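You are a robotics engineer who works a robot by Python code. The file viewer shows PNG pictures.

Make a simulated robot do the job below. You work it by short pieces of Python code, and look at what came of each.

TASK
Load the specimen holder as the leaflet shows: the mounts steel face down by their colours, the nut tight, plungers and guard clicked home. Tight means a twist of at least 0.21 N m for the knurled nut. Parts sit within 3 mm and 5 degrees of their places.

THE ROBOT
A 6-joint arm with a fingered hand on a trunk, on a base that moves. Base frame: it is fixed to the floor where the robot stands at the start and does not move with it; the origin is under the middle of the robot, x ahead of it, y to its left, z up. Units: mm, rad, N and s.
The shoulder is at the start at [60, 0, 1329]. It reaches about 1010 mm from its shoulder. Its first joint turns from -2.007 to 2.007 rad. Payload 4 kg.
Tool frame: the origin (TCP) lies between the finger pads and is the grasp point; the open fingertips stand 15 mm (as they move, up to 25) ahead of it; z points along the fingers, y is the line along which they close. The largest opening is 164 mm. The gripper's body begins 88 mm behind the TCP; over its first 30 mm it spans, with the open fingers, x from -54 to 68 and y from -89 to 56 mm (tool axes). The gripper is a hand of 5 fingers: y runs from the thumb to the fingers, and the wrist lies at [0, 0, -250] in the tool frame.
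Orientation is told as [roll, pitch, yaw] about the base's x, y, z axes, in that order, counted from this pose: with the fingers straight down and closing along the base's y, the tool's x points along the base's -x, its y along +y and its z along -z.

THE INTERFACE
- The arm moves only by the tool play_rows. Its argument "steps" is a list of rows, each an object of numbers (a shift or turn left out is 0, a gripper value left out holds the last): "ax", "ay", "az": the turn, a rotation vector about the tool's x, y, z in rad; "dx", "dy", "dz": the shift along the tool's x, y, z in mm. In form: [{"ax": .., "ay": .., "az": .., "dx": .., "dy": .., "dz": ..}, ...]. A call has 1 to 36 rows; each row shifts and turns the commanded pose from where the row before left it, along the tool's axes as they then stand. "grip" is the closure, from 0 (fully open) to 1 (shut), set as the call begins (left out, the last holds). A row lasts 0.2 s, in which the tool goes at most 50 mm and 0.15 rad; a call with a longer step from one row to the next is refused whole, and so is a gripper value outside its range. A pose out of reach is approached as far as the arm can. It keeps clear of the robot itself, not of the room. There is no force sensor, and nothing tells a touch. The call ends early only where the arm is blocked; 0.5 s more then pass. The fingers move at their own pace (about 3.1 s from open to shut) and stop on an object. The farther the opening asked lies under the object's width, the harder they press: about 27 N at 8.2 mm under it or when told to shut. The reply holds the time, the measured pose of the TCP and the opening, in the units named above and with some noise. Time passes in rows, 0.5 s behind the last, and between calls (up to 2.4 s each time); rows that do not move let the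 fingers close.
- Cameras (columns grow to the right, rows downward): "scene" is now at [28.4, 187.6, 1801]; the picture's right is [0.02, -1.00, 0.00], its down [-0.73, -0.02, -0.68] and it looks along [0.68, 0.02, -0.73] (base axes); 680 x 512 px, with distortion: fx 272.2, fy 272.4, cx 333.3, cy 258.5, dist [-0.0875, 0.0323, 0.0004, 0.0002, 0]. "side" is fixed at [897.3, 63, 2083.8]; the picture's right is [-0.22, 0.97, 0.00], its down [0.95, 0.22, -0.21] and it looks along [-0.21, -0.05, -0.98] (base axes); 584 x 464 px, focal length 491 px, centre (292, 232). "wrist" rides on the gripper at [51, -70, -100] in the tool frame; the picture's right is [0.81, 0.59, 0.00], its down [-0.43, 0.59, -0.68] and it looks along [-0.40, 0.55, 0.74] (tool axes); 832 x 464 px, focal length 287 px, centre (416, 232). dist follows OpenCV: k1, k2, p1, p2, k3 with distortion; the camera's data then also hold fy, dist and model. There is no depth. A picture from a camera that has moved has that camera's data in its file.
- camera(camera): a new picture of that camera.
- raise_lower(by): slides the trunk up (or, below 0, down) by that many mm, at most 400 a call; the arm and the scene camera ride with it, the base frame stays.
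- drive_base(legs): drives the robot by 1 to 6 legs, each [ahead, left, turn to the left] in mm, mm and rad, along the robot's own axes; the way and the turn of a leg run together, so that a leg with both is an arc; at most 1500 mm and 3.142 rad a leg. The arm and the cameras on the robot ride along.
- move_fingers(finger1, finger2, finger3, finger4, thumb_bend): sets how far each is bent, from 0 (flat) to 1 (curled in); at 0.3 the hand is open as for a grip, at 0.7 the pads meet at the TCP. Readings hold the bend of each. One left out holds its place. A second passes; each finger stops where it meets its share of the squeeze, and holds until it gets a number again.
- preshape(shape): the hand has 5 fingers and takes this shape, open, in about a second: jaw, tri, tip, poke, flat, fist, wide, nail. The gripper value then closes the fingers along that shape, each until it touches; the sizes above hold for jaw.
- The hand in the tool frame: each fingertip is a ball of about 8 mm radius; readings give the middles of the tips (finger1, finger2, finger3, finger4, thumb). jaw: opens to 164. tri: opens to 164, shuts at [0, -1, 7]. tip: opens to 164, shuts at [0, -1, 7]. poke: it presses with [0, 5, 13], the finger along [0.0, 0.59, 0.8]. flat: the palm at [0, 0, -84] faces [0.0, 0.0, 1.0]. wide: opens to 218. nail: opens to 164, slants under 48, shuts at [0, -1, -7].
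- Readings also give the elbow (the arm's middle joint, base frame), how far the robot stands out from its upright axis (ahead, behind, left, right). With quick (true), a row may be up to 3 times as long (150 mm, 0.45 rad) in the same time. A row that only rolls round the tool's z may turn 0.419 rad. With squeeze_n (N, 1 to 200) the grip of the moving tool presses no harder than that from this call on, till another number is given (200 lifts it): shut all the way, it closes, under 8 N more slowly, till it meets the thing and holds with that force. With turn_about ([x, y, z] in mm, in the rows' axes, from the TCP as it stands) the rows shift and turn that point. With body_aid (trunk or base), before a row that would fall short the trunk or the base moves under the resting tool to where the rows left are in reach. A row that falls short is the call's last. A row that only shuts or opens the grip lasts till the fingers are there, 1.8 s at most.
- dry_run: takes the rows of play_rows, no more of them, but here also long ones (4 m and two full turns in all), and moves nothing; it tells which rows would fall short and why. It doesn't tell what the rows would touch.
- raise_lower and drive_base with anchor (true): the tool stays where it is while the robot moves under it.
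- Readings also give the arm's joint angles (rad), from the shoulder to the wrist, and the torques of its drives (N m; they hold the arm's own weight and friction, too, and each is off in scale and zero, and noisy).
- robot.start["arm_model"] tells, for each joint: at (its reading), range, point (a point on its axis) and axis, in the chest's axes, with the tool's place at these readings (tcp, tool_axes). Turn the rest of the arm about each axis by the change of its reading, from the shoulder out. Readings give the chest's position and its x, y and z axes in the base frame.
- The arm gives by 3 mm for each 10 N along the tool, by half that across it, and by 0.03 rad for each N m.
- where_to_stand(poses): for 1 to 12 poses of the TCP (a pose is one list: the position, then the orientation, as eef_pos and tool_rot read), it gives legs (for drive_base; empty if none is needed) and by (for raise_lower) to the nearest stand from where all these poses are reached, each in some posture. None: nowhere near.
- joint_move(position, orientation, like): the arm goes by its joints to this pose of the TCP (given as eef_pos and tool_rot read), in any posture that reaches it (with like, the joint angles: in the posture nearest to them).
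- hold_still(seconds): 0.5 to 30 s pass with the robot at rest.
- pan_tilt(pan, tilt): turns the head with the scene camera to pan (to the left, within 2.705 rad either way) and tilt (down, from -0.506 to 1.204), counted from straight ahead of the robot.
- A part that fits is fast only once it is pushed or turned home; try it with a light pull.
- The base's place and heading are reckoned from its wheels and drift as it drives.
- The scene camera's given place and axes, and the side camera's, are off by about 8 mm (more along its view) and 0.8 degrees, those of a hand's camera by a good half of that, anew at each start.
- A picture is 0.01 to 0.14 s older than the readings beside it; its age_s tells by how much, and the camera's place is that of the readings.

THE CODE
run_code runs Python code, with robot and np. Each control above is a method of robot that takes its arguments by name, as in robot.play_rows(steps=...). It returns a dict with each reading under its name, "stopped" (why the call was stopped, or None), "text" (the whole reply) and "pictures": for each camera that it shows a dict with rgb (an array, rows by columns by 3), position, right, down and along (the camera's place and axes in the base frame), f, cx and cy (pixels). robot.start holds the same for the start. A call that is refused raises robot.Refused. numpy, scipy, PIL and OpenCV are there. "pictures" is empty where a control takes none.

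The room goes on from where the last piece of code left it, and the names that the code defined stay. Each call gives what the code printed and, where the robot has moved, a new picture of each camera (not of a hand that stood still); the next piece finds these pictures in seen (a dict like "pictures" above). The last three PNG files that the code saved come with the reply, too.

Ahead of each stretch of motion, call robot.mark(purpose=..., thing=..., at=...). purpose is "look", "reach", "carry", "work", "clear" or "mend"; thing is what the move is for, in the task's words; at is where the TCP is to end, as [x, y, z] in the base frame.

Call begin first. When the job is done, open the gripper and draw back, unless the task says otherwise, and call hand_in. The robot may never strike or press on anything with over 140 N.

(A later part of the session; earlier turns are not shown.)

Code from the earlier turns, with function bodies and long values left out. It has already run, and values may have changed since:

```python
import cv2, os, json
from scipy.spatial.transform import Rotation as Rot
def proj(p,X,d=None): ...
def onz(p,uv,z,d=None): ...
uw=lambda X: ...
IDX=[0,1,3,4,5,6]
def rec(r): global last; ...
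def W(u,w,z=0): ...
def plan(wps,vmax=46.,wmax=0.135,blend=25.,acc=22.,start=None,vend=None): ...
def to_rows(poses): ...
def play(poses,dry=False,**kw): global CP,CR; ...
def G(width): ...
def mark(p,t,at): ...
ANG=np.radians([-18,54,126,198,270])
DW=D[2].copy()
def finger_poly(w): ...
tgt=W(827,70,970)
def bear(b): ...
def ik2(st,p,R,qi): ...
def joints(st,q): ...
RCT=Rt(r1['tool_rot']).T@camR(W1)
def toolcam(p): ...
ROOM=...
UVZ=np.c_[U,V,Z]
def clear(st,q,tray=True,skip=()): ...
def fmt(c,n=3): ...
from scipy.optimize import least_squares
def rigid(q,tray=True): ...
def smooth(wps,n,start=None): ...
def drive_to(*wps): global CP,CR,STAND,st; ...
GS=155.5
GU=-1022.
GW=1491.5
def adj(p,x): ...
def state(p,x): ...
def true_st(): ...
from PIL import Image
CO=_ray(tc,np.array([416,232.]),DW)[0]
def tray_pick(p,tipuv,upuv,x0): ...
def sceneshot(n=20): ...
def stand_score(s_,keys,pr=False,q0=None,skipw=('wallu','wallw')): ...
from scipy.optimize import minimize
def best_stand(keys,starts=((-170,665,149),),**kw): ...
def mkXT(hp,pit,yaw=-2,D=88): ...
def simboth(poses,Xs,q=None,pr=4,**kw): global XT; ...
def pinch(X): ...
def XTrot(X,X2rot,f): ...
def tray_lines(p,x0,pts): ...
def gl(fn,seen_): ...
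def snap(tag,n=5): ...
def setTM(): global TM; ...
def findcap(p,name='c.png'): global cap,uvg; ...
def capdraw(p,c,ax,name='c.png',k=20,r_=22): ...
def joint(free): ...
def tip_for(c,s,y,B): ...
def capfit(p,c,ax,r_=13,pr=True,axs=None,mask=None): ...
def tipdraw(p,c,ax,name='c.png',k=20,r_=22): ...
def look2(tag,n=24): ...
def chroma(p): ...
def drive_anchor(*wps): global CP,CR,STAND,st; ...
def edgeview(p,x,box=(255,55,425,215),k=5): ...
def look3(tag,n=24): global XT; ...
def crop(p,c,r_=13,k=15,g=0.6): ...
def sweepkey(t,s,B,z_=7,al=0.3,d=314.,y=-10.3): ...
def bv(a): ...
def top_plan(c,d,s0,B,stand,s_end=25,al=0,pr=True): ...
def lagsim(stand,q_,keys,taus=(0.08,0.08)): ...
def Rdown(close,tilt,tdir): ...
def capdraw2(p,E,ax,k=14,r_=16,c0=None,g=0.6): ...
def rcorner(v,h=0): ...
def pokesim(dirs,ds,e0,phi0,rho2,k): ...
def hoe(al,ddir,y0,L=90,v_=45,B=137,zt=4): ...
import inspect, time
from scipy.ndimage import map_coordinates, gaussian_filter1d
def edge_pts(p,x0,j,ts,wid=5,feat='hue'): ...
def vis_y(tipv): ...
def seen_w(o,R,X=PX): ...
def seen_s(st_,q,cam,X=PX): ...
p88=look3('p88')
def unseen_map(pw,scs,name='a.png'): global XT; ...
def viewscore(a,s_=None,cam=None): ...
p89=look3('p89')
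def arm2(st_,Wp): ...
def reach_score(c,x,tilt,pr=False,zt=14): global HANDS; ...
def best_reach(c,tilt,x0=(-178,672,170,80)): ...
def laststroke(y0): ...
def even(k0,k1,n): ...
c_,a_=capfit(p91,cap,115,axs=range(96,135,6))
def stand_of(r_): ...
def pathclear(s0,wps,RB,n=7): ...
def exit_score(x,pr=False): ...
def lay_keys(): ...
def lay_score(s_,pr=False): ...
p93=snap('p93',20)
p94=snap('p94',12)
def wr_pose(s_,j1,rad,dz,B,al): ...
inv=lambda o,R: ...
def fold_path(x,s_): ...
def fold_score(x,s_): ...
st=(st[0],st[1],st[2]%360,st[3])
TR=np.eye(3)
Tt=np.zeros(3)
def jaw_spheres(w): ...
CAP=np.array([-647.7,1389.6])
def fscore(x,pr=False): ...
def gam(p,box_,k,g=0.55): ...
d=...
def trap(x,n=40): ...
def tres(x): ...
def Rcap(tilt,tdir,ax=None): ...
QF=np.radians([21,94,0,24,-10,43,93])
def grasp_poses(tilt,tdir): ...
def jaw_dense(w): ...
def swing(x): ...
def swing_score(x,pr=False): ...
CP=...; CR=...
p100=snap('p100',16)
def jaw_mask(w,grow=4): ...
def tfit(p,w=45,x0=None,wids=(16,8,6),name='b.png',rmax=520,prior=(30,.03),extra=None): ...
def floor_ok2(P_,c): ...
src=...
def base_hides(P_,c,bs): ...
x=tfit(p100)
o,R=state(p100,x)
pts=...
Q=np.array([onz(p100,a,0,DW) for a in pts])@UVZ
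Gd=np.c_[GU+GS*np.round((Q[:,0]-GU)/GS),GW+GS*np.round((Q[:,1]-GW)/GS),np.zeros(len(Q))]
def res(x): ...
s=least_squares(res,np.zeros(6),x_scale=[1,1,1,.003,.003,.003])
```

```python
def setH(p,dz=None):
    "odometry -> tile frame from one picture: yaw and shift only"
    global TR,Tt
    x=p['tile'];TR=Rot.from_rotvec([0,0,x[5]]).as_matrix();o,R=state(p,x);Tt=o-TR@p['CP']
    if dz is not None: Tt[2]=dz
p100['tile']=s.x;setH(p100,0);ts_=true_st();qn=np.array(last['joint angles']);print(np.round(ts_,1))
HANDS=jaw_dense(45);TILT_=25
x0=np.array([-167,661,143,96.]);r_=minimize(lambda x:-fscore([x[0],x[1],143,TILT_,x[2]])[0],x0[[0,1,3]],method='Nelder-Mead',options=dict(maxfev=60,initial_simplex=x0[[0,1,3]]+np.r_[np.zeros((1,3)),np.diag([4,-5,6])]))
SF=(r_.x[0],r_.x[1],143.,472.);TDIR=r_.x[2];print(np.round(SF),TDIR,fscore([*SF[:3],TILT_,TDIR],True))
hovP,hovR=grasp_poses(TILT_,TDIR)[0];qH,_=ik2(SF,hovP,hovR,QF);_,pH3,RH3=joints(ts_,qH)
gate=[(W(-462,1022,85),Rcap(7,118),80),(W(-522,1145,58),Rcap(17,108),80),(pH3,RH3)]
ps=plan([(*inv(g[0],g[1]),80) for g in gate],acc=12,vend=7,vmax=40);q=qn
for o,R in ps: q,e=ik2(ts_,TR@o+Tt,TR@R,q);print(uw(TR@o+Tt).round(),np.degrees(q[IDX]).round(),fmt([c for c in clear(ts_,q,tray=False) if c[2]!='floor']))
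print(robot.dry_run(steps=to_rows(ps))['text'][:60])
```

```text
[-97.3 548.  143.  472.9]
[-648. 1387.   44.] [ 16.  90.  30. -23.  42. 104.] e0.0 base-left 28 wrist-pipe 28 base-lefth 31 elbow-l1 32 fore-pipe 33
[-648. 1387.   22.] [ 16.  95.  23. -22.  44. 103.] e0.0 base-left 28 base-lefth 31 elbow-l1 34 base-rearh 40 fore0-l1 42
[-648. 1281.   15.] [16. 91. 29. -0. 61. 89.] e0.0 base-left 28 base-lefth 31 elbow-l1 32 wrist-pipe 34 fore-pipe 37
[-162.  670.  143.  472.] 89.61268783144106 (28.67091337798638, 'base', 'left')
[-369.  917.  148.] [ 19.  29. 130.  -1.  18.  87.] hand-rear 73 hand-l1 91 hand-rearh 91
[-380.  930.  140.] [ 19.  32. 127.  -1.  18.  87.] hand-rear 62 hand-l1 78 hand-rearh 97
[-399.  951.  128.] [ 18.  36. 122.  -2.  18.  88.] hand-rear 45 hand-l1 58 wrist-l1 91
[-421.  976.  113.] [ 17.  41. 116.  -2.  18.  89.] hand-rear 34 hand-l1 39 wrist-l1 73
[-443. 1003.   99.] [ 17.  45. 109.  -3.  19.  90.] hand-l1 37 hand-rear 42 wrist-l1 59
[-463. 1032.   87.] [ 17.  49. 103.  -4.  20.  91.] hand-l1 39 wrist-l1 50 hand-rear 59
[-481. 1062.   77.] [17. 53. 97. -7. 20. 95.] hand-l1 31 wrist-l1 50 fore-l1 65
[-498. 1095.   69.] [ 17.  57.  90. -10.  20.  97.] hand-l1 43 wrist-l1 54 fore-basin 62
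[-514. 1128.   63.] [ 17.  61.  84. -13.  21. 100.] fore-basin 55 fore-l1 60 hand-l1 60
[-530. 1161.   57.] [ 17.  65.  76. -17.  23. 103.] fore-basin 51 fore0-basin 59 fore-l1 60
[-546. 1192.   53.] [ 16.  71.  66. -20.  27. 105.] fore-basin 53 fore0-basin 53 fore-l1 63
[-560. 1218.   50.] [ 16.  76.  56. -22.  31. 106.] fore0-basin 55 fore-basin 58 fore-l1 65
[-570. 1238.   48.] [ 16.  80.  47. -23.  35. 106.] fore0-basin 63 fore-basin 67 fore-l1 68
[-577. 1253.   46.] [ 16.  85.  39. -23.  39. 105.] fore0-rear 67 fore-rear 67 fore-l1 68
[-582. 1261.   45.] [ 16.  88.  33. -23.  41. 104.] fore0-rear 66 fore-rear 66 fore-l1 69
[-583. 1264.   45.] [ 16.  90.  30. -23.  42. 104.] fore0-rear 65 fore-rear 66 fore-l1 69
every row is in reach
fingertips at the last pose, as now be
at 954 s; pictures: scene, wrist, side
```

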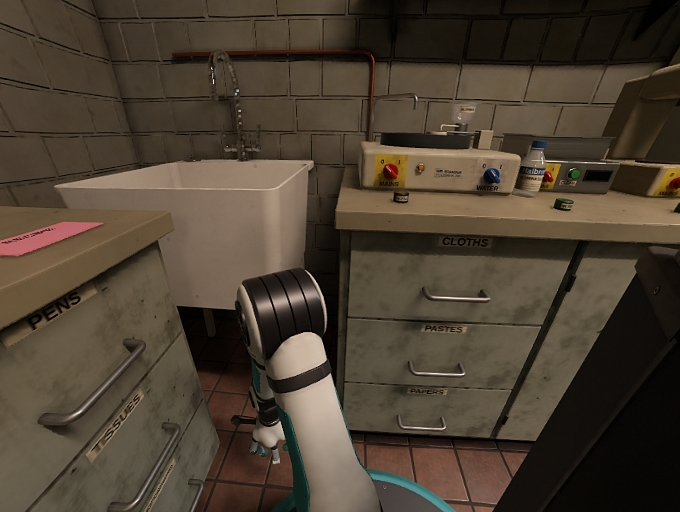

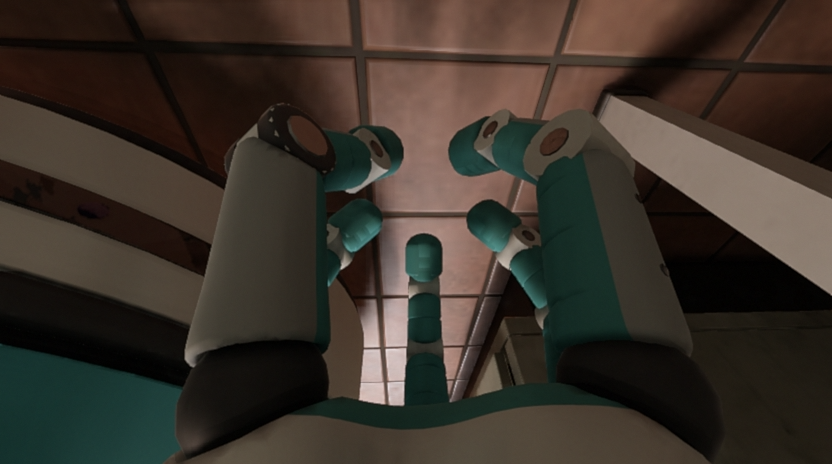

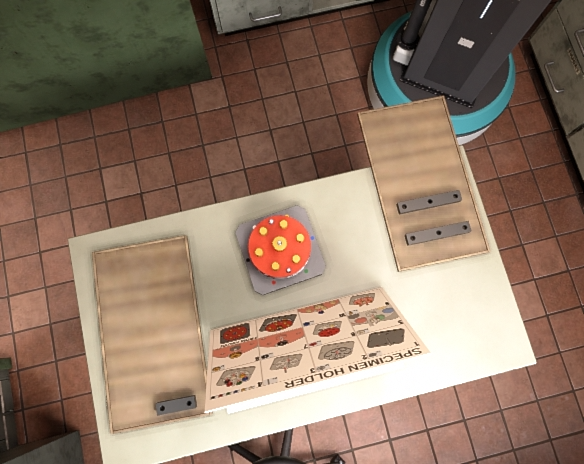

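```python
SF=(-166,664,143.,472.);TDIR=94;print(fscore([*SF[:3],TILT_,TDIR],True))
hovP,hovR=grasp_poses(TILT_,TDIR)[0];qH,_=ik2(SF,hovP,hovR,QF);_,pH3,RH3=joints(ts_,qH)
gate=[(W(-461,1023,85),Rcap(7,118),80),(W(-523,1143,58),Rcap(17,108),80),(pH3,RH3)]
ps=plan([(*inv(g[0],g[1]),80) for g in gate],acc=12,vend=7,vmax=40)
def simH(ps,pr=True,s_=None):
    q=np.array(last['joint angles']);s_=true_st() if s_ is None else s_;w=(1e9,)
    for o,R in ps:
        q,e=ik2(s_,TR@o+Tt,TR@R,q);c=[c for c in clear(s_,q,tray=False) if c[2]!='floor' and c[1]!='base'];w=min(w,c[0],(100-100*e,'ik'))
        if pr: print(uw(TR@o+Tt).round(),np.degrees(q[IDX]).round(),fmt(c))
    t_=robot.dry_run(steps=to_rows(ps)[:36])['text'];print('worst',w,t_.split('fingertips')[0]);return w[0],t_.startswith('every')
w_,ok=simH(ps,False)
if ok and w_>27:
    mark('reach','guard cap',ps[-1][0]);r=play(ps,grip=G(38))
    p101=snap('p101',20);x=tfit(p101,38,x0=p100['tile']*[1,1,0.3,0,0,1]);o,R=state(p101,x);print(uw(o),uw(TR@CP+Tt))
```

```text
[-647. 1387.   44.] [ 17.  89.  32. -21.  40. 102.] e0.0 wrist-pipe 27 fore-pipe 32 elbow-l1 33 base-left 35 base-rearh 36
[-647. 1387.   22.] [ 17.  94.  26. -20.  41. 101.] e0.0 elbow-l1 34 base-left 35 base-rearh 36 base-lefth 39 fore0-l1 41
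[-640. 1281.   15.] [17. 90. 31. -0. 60. 88.] e0.0 wrist-pipe 33 elbow-l1 33 base-left 35 base-rearh 36 fore-pipe 37
(27.64883524193303, 'wrist', 'pipe')
worst (31.601636842113145, 'hand', 'l1') every row is in reach

t 957.7 cmd [-1099.76   862.63    44.74] err [-1.64  2.67 -0.44] rot err mrad [-2.02 -2.39  2.38] w 37.6
p101 333 cam in cmd [ 51.89 -69.42 -99.95] rot [ 0.82 -5.67 -2.62]
p101 tiles 57 shift uwz [10.5  2.7  2.3] rot mrad [  1.   -4.1 -14.3] res 0.19
[-579.58 1268.7    47.89] [-579.02 1270.53   44.74]
at 958 s; pictures: scene, wrist, side, b.png
```

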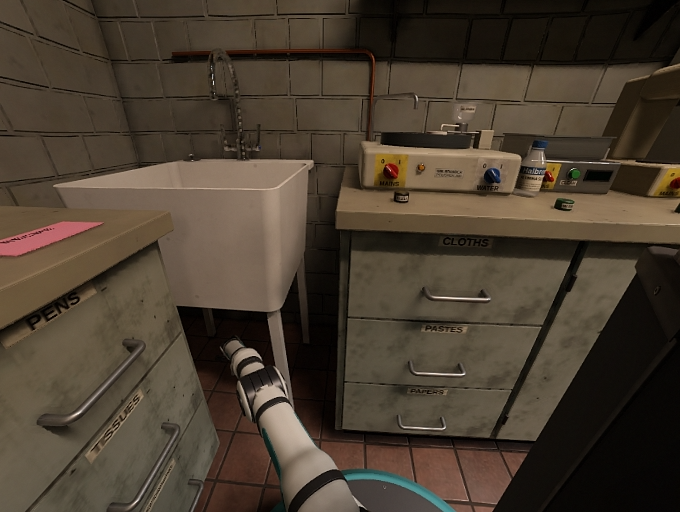

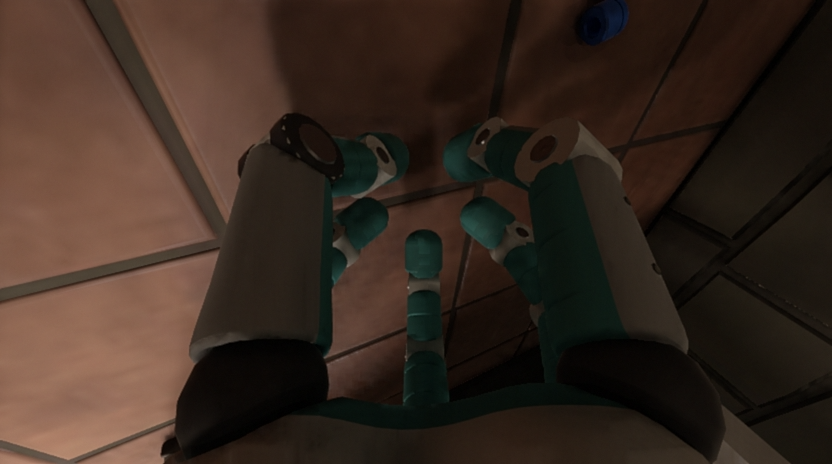

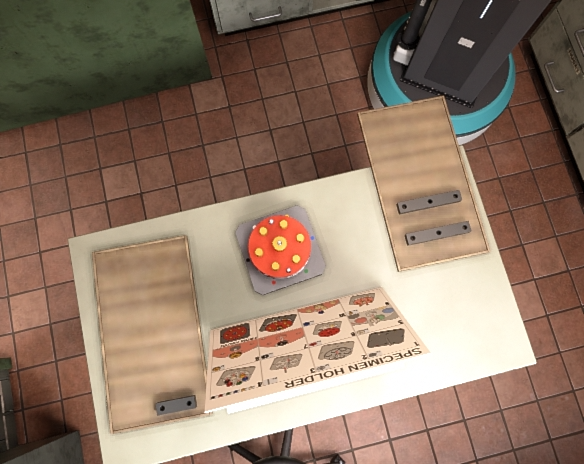

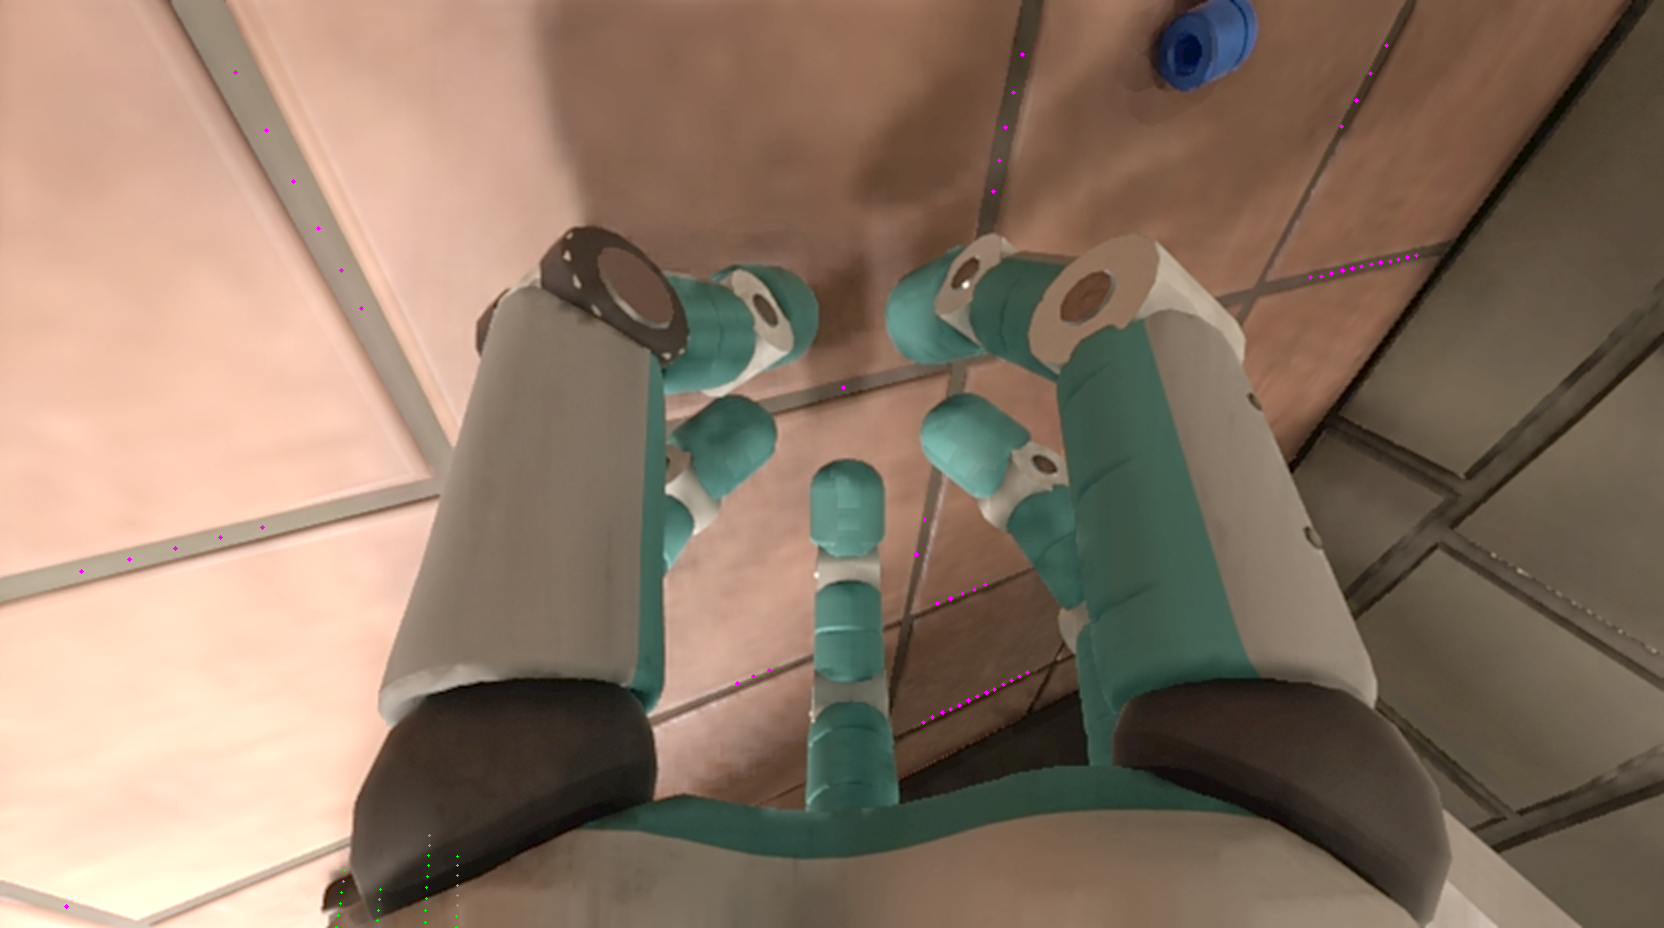

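```python
c_,a_=capfit(p101,CAP,110,r_=20,axs=range(98,124,4))
setH(p101,1.5);ts_=true_st();qn=np.array(last['joint angles']);print(np.round(ts_,1))
o,R=state(p101,p101['tile']);d=np.r_[c_,0]-uw(o+R[:,2]*7);print(d)
tgt=np.array(ts_[:2])+d[:2]-3*bv(122);print(tgt,fmt(clear((*tgt,ts_[2],ts_[3]),qn,tray=False),7))
print(pathclear(ts_,[(*tgt,ts_[2])],rigid(qn,False),12))
capdraw(p101,c_,a_,'c.png',18,21);
```

```text
numpy/_core/fromnumeric.py:3860: RuntimeWarning: Mean of empty slice.
  return _methods._mean(a, axis=axis, dtype=dtype,
numpy/_core/_methods.py:144: RuntimeWarning: invalid value encountered in scalar divide
  ret = ret.dtype.type(ret / rcount)
Traceback (most recent call last):
  File "code661", line 1, in <module>
    c_,a_=capfit(p101,CAP,110,r_=20,axs=range(98,124,4))
          ~~~~~~^^^^^^^^^^^^^^^^^^^^^^^^^^^^^^^^^^^^^^^^
  File "code526", line 5, in capfit
    bg=np.median(g[m>0]);g=np.clip((g-bg)/(np.percentile(g,96)-bg),-0.2,1)
                                           ~~~~~~~~~~~~~^^^^^^
IndexError: index -1 is out of bounds for axis 0 with size 0
at 958 s; pictures: none, as the robot has not moved
```

```python
def cap_pts(C,a_,n=48):
    t=np.linspace(0,2*np.pi,n)[:,None];e1=np.cross(a_,[0.13,0.2,1]);e1/=np.linalg.norm(e1);e2=np.cross(a_,e1)
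    return [C+a_*s_+rr*(e1*np.cos(t)+e2*np.sin(t)) for s_,rr in ((-7.45,8.95),(4.9,8.95),(7.45,6.2))]
def blueness(p):
    f=p['rgb'].astype(float);return (f[:,:,2]-0.6*f[:,:,1]-0.4*f[:,:,0])/(f.sum(2)/3+3)
def silfit(q,p,geo,x0,steps,mask=None,name='c.png',k=14):
    "q: camera; geo(x)->(centre,axis)"
    uv=proj(q,np.vstack(cap_pts(*geo(x0))),DW);a=np.maximum(uv.min(0)-10,0).astype(int);b=np.minimum(uv.max(0)+10,[832,464]).astype(int)
    g=blueness(p)[a[1]:b[1],a[0]:b[0]];m=np.ones_like(g) if mask is None else 1.-mask[a[1]:b[1],a[0]:b[0]]
    lo=np.percentile(g[m>0],20);hi=np.percentile(g[(m>0)&(g>lo+0.5*(g[m>0].max()-lo))],30);g=np.clip((g-lo)/(hi-lo),0,1);S=6
    def sil(x):
        e=(proj(q,np.vstack(cap_pts(*geo(x))),DW)-a)*S-0.5;im=np.zeros(((b[1]-a[1])*S,(b[0]-a[0])*S),np.uint8);cv2.fillConvexPoly(im,cv2.convexHull((e*16).astype(np.int32)),255,cv2.LINE_AA,4)
        return cv2.GaussianBlur(cv2.resize(im.astype(np.float32)/255,tuple(b-a),interpolation=cv2.INTER_AREA),(0,0),0.8)
    x=np.array(x0,float)
    for it in range(2):
        r=minimize(lambda x:(m*(sil(x)-g)**2).sum(),x,method='Nelder-Mead',options=dict(initial_simplex=x+np.r_[np.zeros((1,len(x))),np.diag(steps)],xatol=0.03,fatol=1e-3));x=r.x
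    if name:
        im=gam(p,(*a,*b),k,0.6)
        for P_ in cap_pts(*geo(x)): cv2.polylines(im,[((proj(q,P_,DW)-a)*k).astype(np.int32)],False,(0,255,0),1)
        Image.fromarray(im).save(name)
    print('fit',x.round(1),'cost %.1f'%r.fun);return x
floorgeo=lambda x:(W(x[0],x[1],8.95),bear(x[2]))
xc=silfit(adj(p101,p101['tile']),p101,floorgeo,[*CAP,110],[2,2,6]);c_=xc[:2]
setH(p101,1.5);ts_=true_st();qn=np.array(last['joint angles']);print(np.round(ts_,1))
o,R=state(p101,p101['tile']);d=np.r_[c_,0]-uw(o+R[:,2]*7);print(d)
tgt=np.array(ts_[:2])+d[:2]-3*bv(122);print(tgt,fmt(clear((*tgt,ts_[2],ts_[3]),qn,tray=False),7))
print(pathclear(ts_,[(*tgt,ts_[2])],rigid(qn,False),12))
```

```text
fit [-646.5 1391.2  106.2] cost 17.0
[-95.9 547.5 143.2 472.9]
[-66.76 119.58 -41.54]
[-161.07  664.55] hand-floor 18 wrist-pipe 25 elbow-l1 30 fore-pipe 31 elbow-basin 36 base-left 37 fore0-l1 38
(np.float64(25.492073861997667), np.str_('wrist'), 'pipe')
at 958 s; pictures: c.png
```

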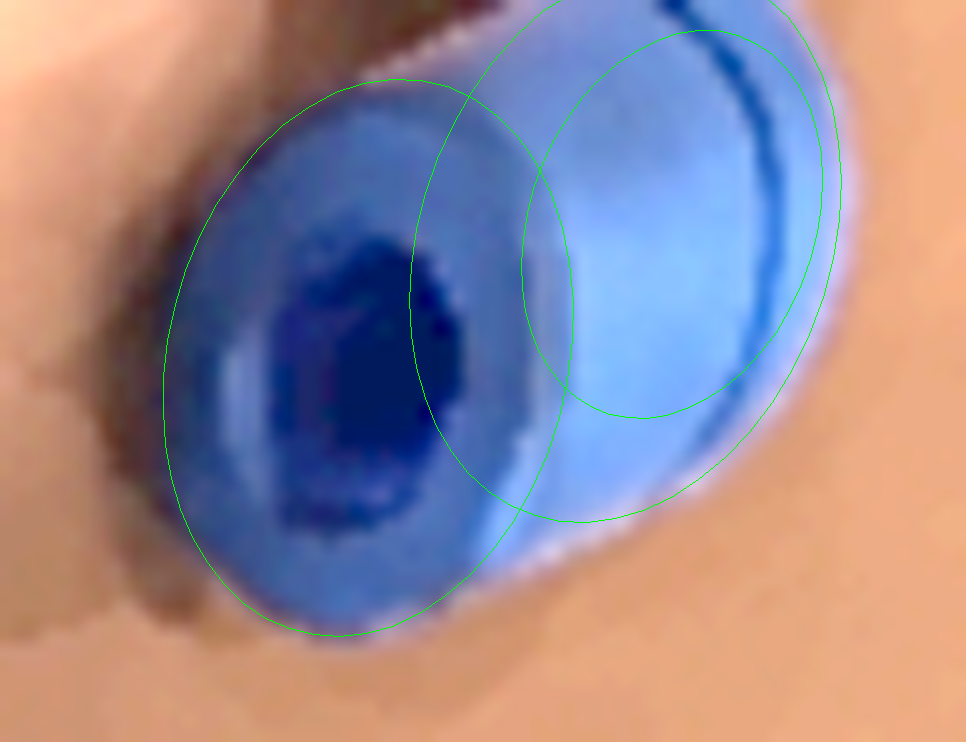

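```python
def to_odom(u,w,h):
    c=uw(TR.T@(W(u,w,472)-Tt));return (c[0],c[1],h-np.degrees(Rot.from_matrix(TR).as_rotvec()[2]))
to_=to_odom(-162.5,663.5,ts_[2]);print(to_,st)
mark('reach','guard cap',CP+W(-66,116,0))
r=drive_to(to_);print(r['stopped'])
p102=snap('p102',20);x=tfit(p102,38,x0=p101['tile']*[1,1,1,0,0,1]);o,R=state(p102,x);print(uw(o),uw(TR@CP+Tt))
xc=silfit(adj(p102,p102['tile']),p102,floorgeo,xc,[2,2,6],mask=jaw_mask(38,0));print('in tool',R.T@(floorgeo(xc)[0]-o))
```

```text
(np.float64(-165.59386671714634), np.float64(667.3120264282492), np.float64(143.99218873335434)) (np.float64(-97.34194597429571), np.float64(552.2872400788717), np.float64(143.99218873335434), np.float64(472.9))
stand [-167.2  666.5  144.2  473.4] t 959.1
None
p102 334 cam in cmd [  50.33  -70.3  -101.59] rot [ 0.81 -2.9  -0.86]
p102 tiles 63 shift uwz [15.2 -1.3  8.1] rot mrad [  8.5  14.  -16.7] res 0.46
[-650.36 1374.52   53.06] [-652.16 1381.19   46.11]
fit [-642.7 1385.5  102.2] cost 7.0
in tool [-12.87   2.24  44.21]
at 959 s; pictures: scene, wrist, side, b.png, c.png
```

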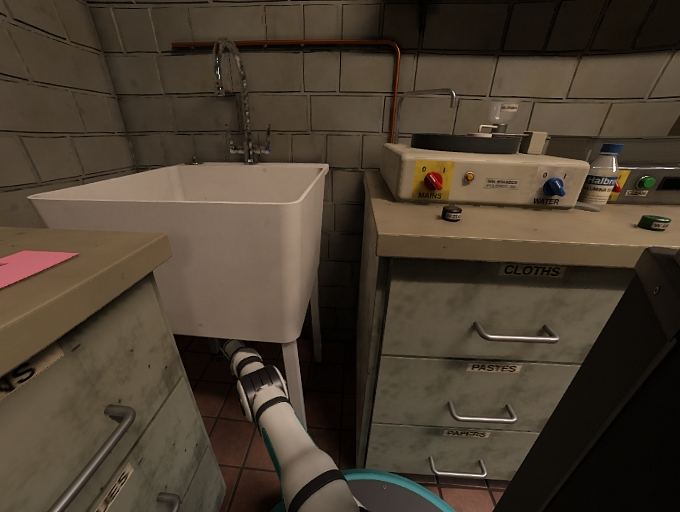

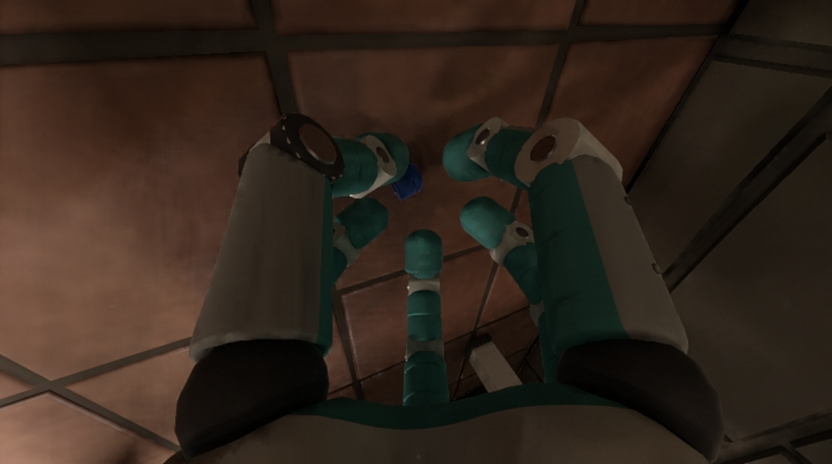

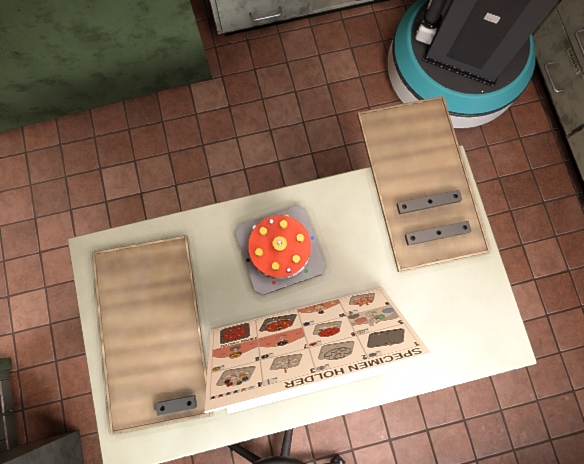

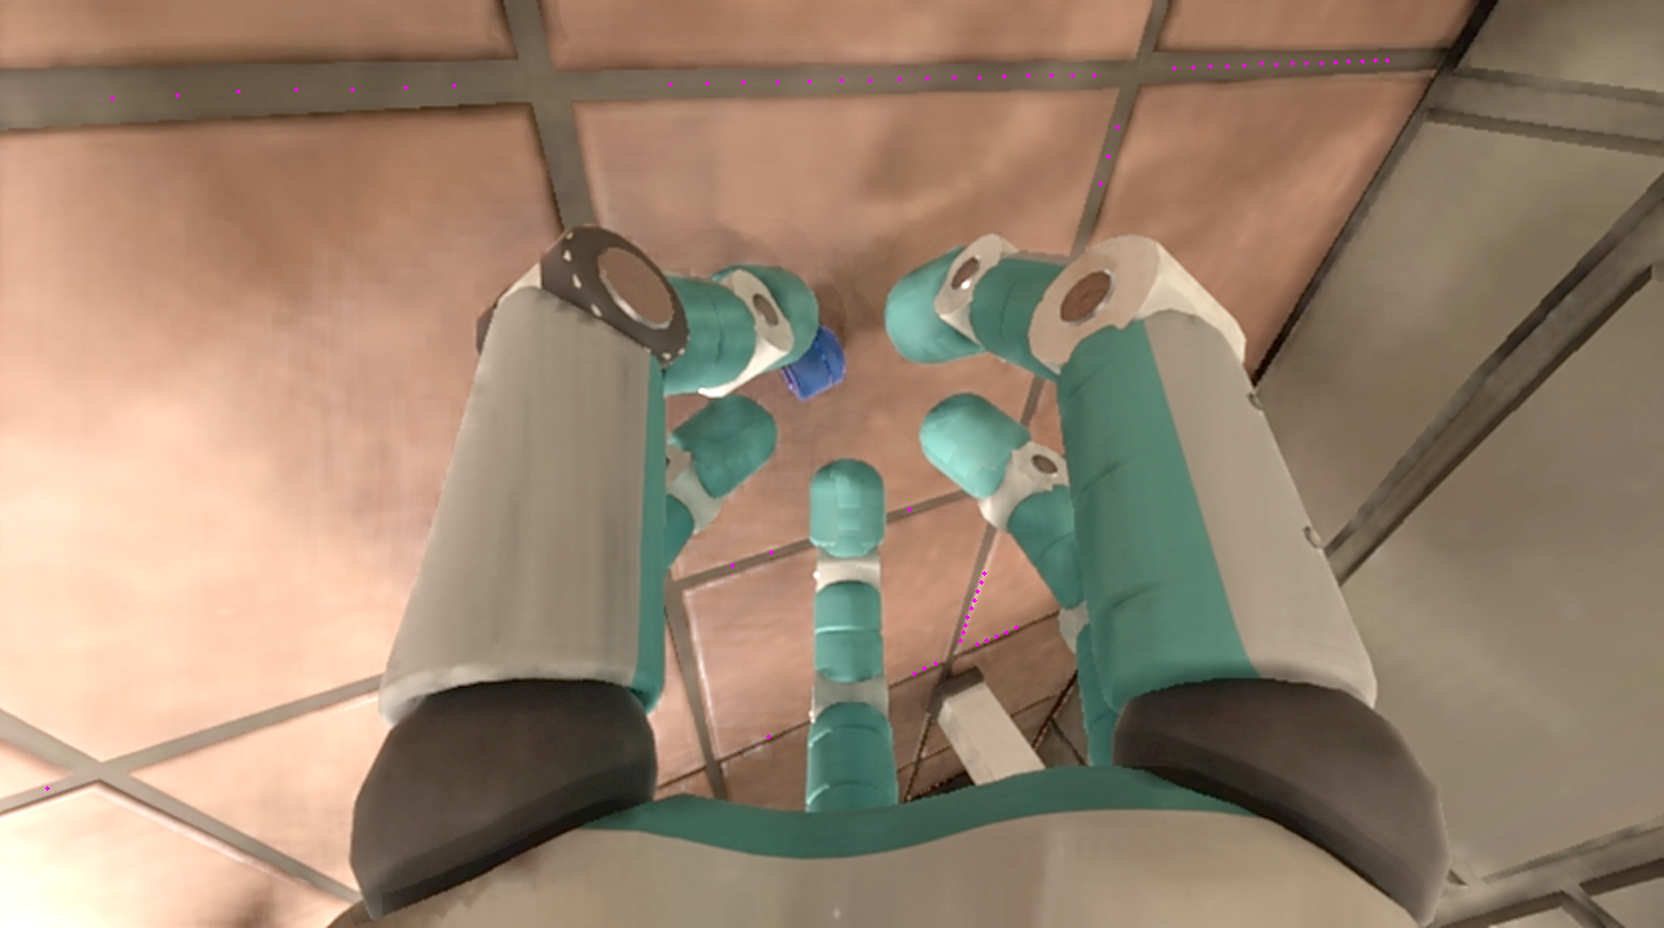

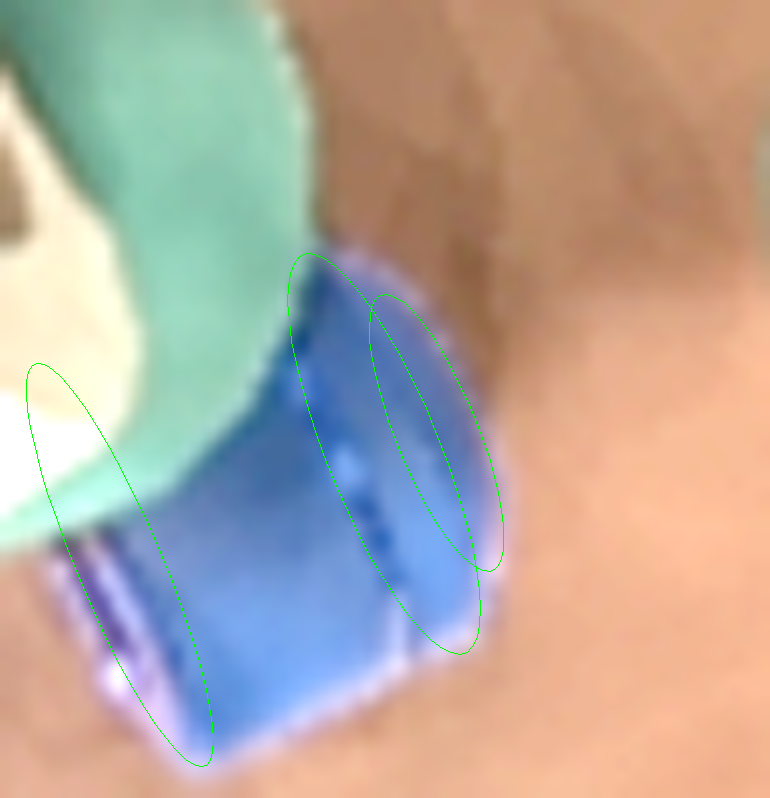

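```python
src2=src.replace("t=np.arange(-wid-5,wid+5.01,0.5)","t=np.arange(-wid-7,wid+7.01,0.5)").replace("np.r_[np.ones(5),-np.ones(11)*10/11,np.ones(5)]/10","np.r_[np.ones(6),-np.ones(17)*12/17,np.ones(6)]/12").replace("t[i+10]","t[i+14]").replace("wids=(14,6,3)","wids=(9,4,2.5)").replace("jaw_mask(w,1)","jaw_mask(w,0)").replace("np.array([30,30,4.]),np.array([.008,.008,.03])","np.array([10,10,3.]),np.array([.004,.004,.01])")
exec(src2)
for p in (p101,p102):
    x=tfit(p,38,x0=np.r_[W(10,3,2),0,0,-0.015]);o,R=state(p,x);print(uw(o),uw(p['CP']),uw(np.array(p['read']['eef_pos'])))
    xc=silfit(adj(p,x),p,floorgeo,[-646,1390,108],[2,2,6],mask=jaw_mask(38,0));print('in tool',R.T@(floorgeo(xc)[0]-o))
```

```text
p101 tiles 55 shift uwz [11.9  1.7  3.2] rot mrad [  1.7  -0.9 -14.6] res 0.15
[-578.47 1267.8    48.58] [-591.28 1266.49   44.74] [-591.54 1269.61   44.3 ]
fit [-645.3 1391.7  105.6] cost 20.9
in tool [115.29   8.14  89.63]
p102 tiles 57 shift uwz [18.   2.4  5.1] rot mrad [ 11.8  22.7 -10.7] res 0.30
[-648.66 1379.06   49.59] [-665.46 1377.93   44.61] [-666.51 1376.98   45.8 ]
fit [-643.9 1388.3  104.5] cost 6.2
in tool [-11.36  -0.02  40.39]
at 959 s; pictures: b.png, c.png
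```

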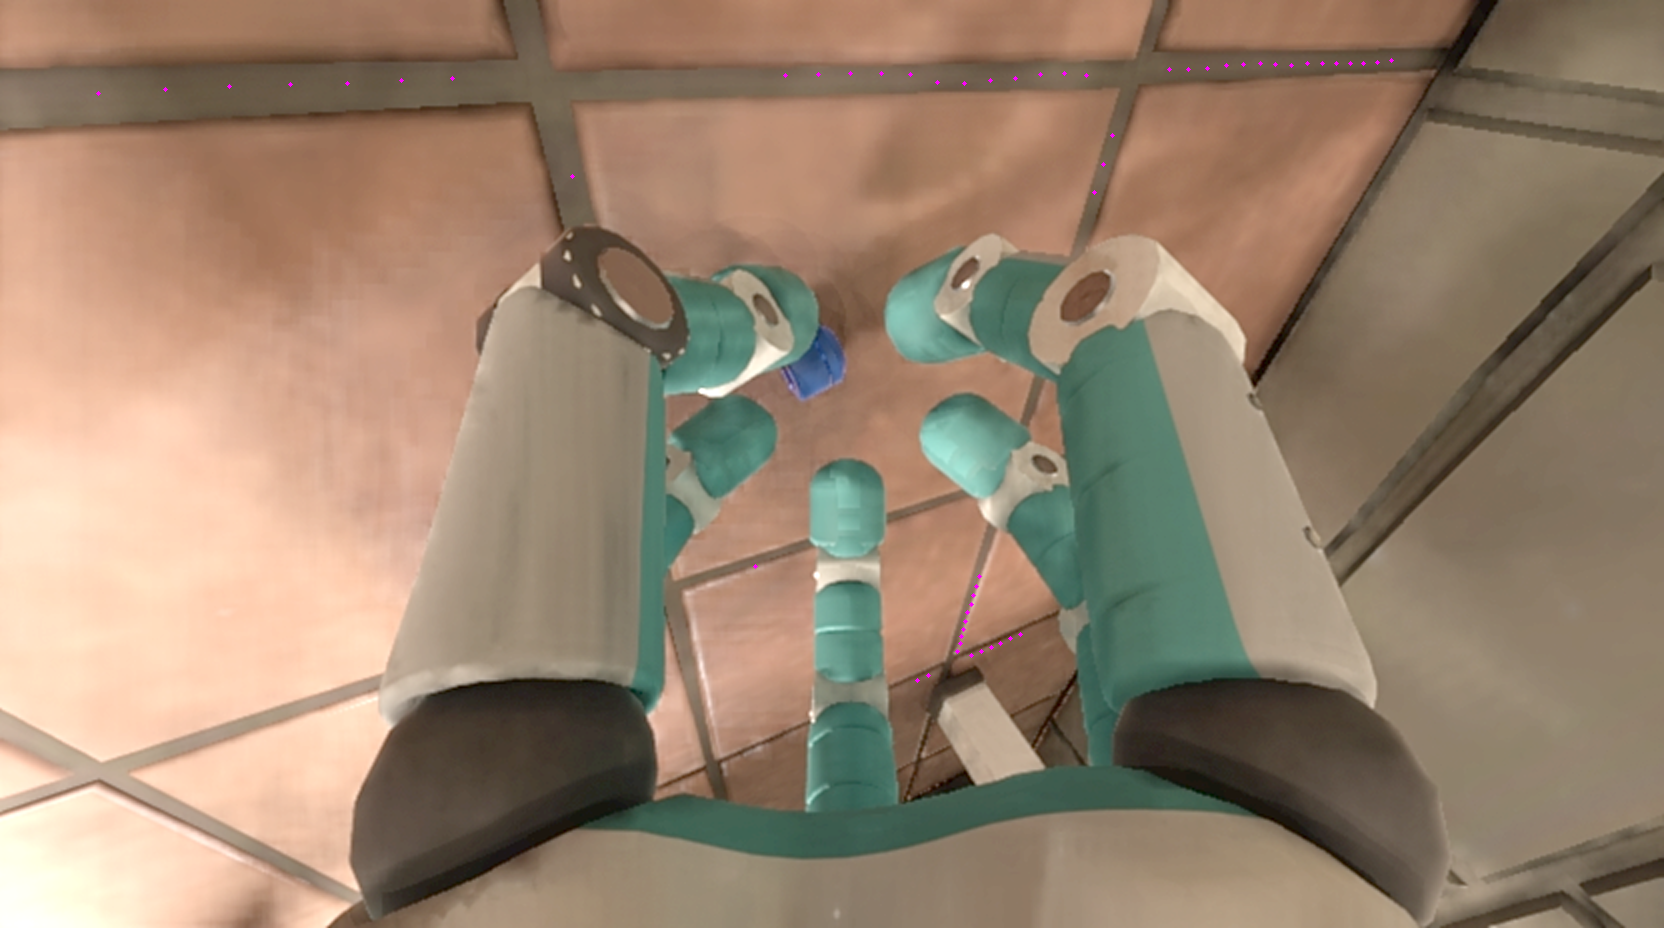

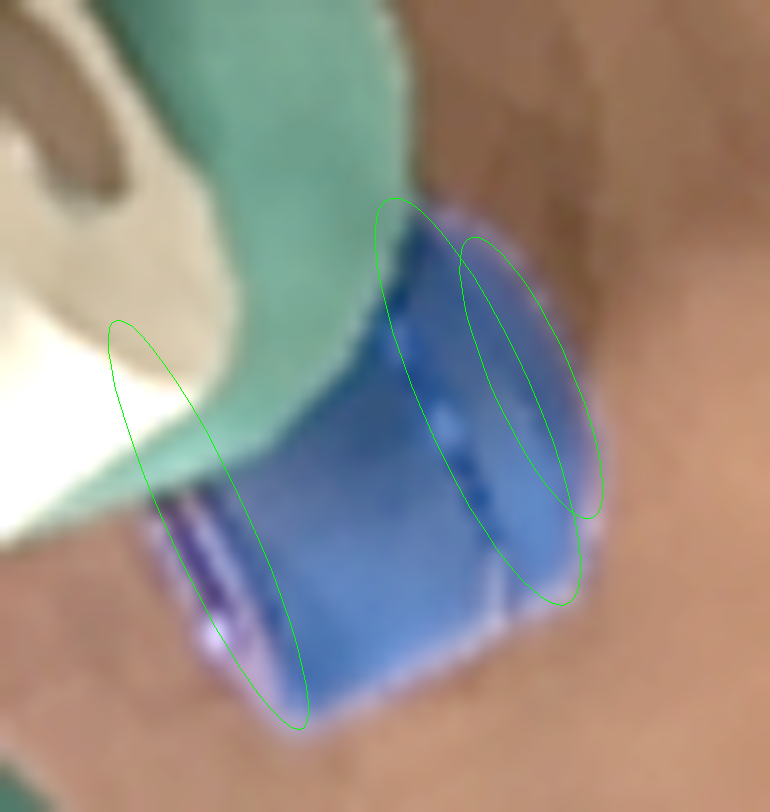

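```python
def cap_odom(p,w,x0,name='c.png',free_z=False):
    geo=(lambda x:(W(x[0],x[1],x[3]),bear(x[2]))) if free_z else floorgeo
    x=silfit(p,p,geo,list(x0[:3])+([8.95] if free_z else []),[2,2,6]+([2] if free_z else []),mask=jaw_mask(w,0)&(blueness(p)<0.25),name=name)
    o,R=state(p,np.zeros(6));Ct=R.T@(geo(x)[0]-o);print('cap in tool',Ct.round(1),'tool',uw(o).round(1),'cmd',uw(p['CP']).round(1));return x,Ct
xo,Ct=cap_odom(p102,38,[-659,1388,107]);cap_odom(p102,38,xo,None,True)
setH(p101,0);Cw=CP+CR@Ct;print(uw(Cw))
goal=Cw.copy();goal[2]=0;goal=goal-np.r_[CR[:2,2],0]*7;goal[2]=27.5;print(uw(goal),uw(goal-CP))
mid=goal.copy();mid[2]=40
ps=smooth([(mid,CR),(goal,CR)],6);simH(ps)
```

```text
fit [-662.3 1383.2  107.2] cost 8.7
cap in tool [-9.7 -2.5 36.2] tool [-665.1 1376.4   45.7] cmd [-665.5 1377.9   44.6]
fit [-663.4 1382.4  108.3   10.4] cost 8.4
cap in tool [-9.1 -3.4 34.6] tool [-665.1 1376.4   45.7] cmd [-665.5 1377.9   44.6]
[-662.74 1384.82    7.83]
[-662.46 1381.9    27.5 ] [  3.     3.96 -17.11]
[-650. 1381.   44.] [ 17.  89.  31. -20.  40. 101.] wrist-pipe 28 fore-pipe 35 elbow-l1 36
[-648. 1384.   41.] [ 17.  90.  29. -20.  41. 101.] wrist-pipe 29 elbow-l1 34 fore-pipe 36
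[-648. 1384.   38.] [ 17.  91.  28. -20.  41. 100.] wrist-pipe 33 elbow-l1 35 fore-pipe 39
[-648. 1384.   33.] [ 17.  92.  27. -20.  41. 100.] elbow-l1 35 wrist-pipe 38 fore0-l1 41
[-648. 1384.   29.] [ 17.  93.  25. -19.  42. 100.] elbow-l1 35 fore0-l1 40 wrist-pipe 42
[-648. 1384.   28.] [ 17.  94.  25. -19.  42. 100.] elbow-l1 36 fore0-l1 40 wrist-pipe 43
worst (28.23219216973588, 'wrist', 'pipe') every row is in reach
at 959 s; pictures: scene, wrist, side, c.png
```

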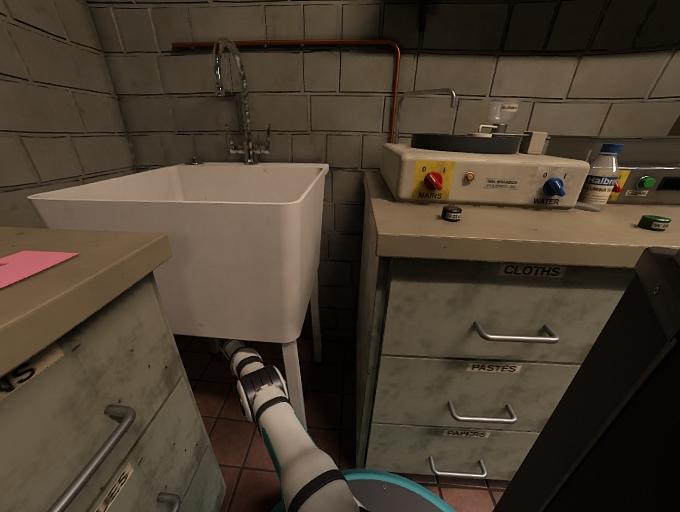

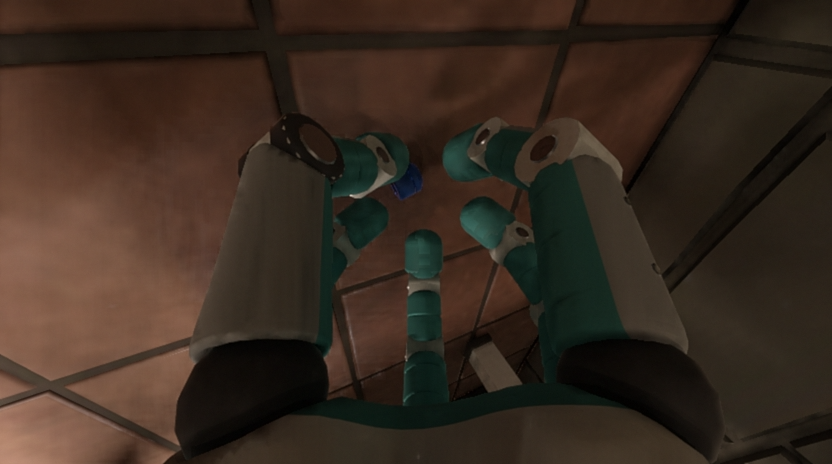

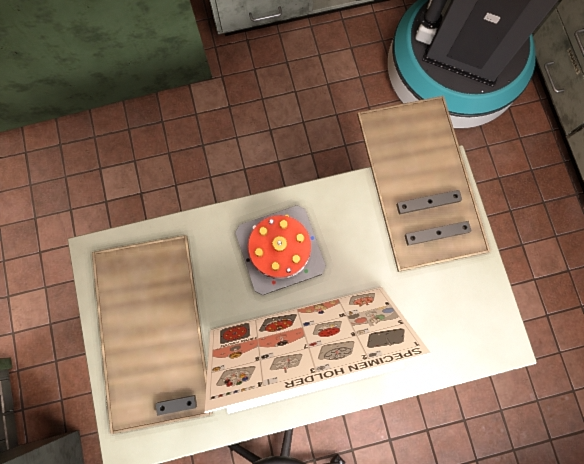

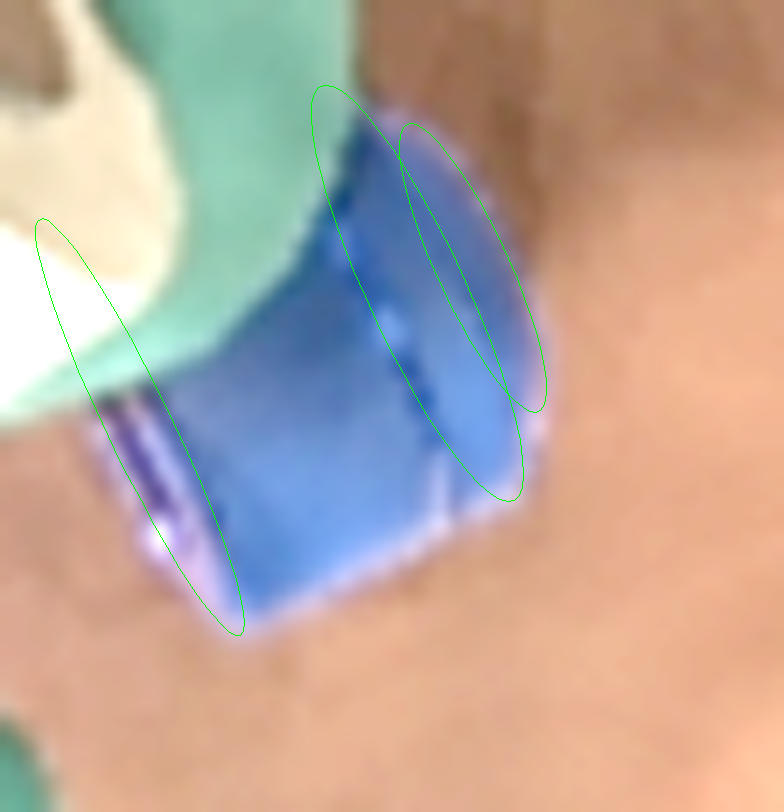

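```python
tq0=np.array(last['joint torques'])
mark('reach','guard cap',goal)
r=play(ps);print(np.array(r['joint torques'])-tq0,r['fingertips'])
p103=snap('p103',24);xo,Ct=cap_odom(p103,38,xo);cap_odom(p103,38,xo,None,True)
Image.fromarray(gam(p103,(300,100,560,300),4,0.6)).save('a.png')
```

```text
t 960.7 cmd [-1215.41   933.42    27.5 ] err [-0.69 -0.32 -0.3 ] rot err mrad [-1.76 -3.73 -0.8 ] w 37.6
[-0.05 -1.14  0.13 -0.22 -0.08 -0.31  0.12] [[26.0, -7.9, 7.3], [16.2, 21.6, 7.1], [-15.7, 22.0, 5.8], [-25.8, -7.9, 7.6], [-0.5, -27.3, 6.0]]
p103 335 cam in cmd [ 50.89 -71.98 -99.95] rot [-0.37 -4.88 -0.93]
fit [-663.4 1382.9  106.8] cost 20.6
cap in tool [-4.6 -2.6 17.5] tool [-663.6 1380.3   27.1] cmd [-662.5 1381.9   27.5]
fit [-665.1 1381.7  108.8   11.1] cost 19.4
cap in tool [-3.6 -4.2 15.1] tool [-663.6 1380.3   27.1] cmd [-662.5 1381.9   27.5]
at 961 s; pictures: scene, wrist, side, c.png, a.png
```

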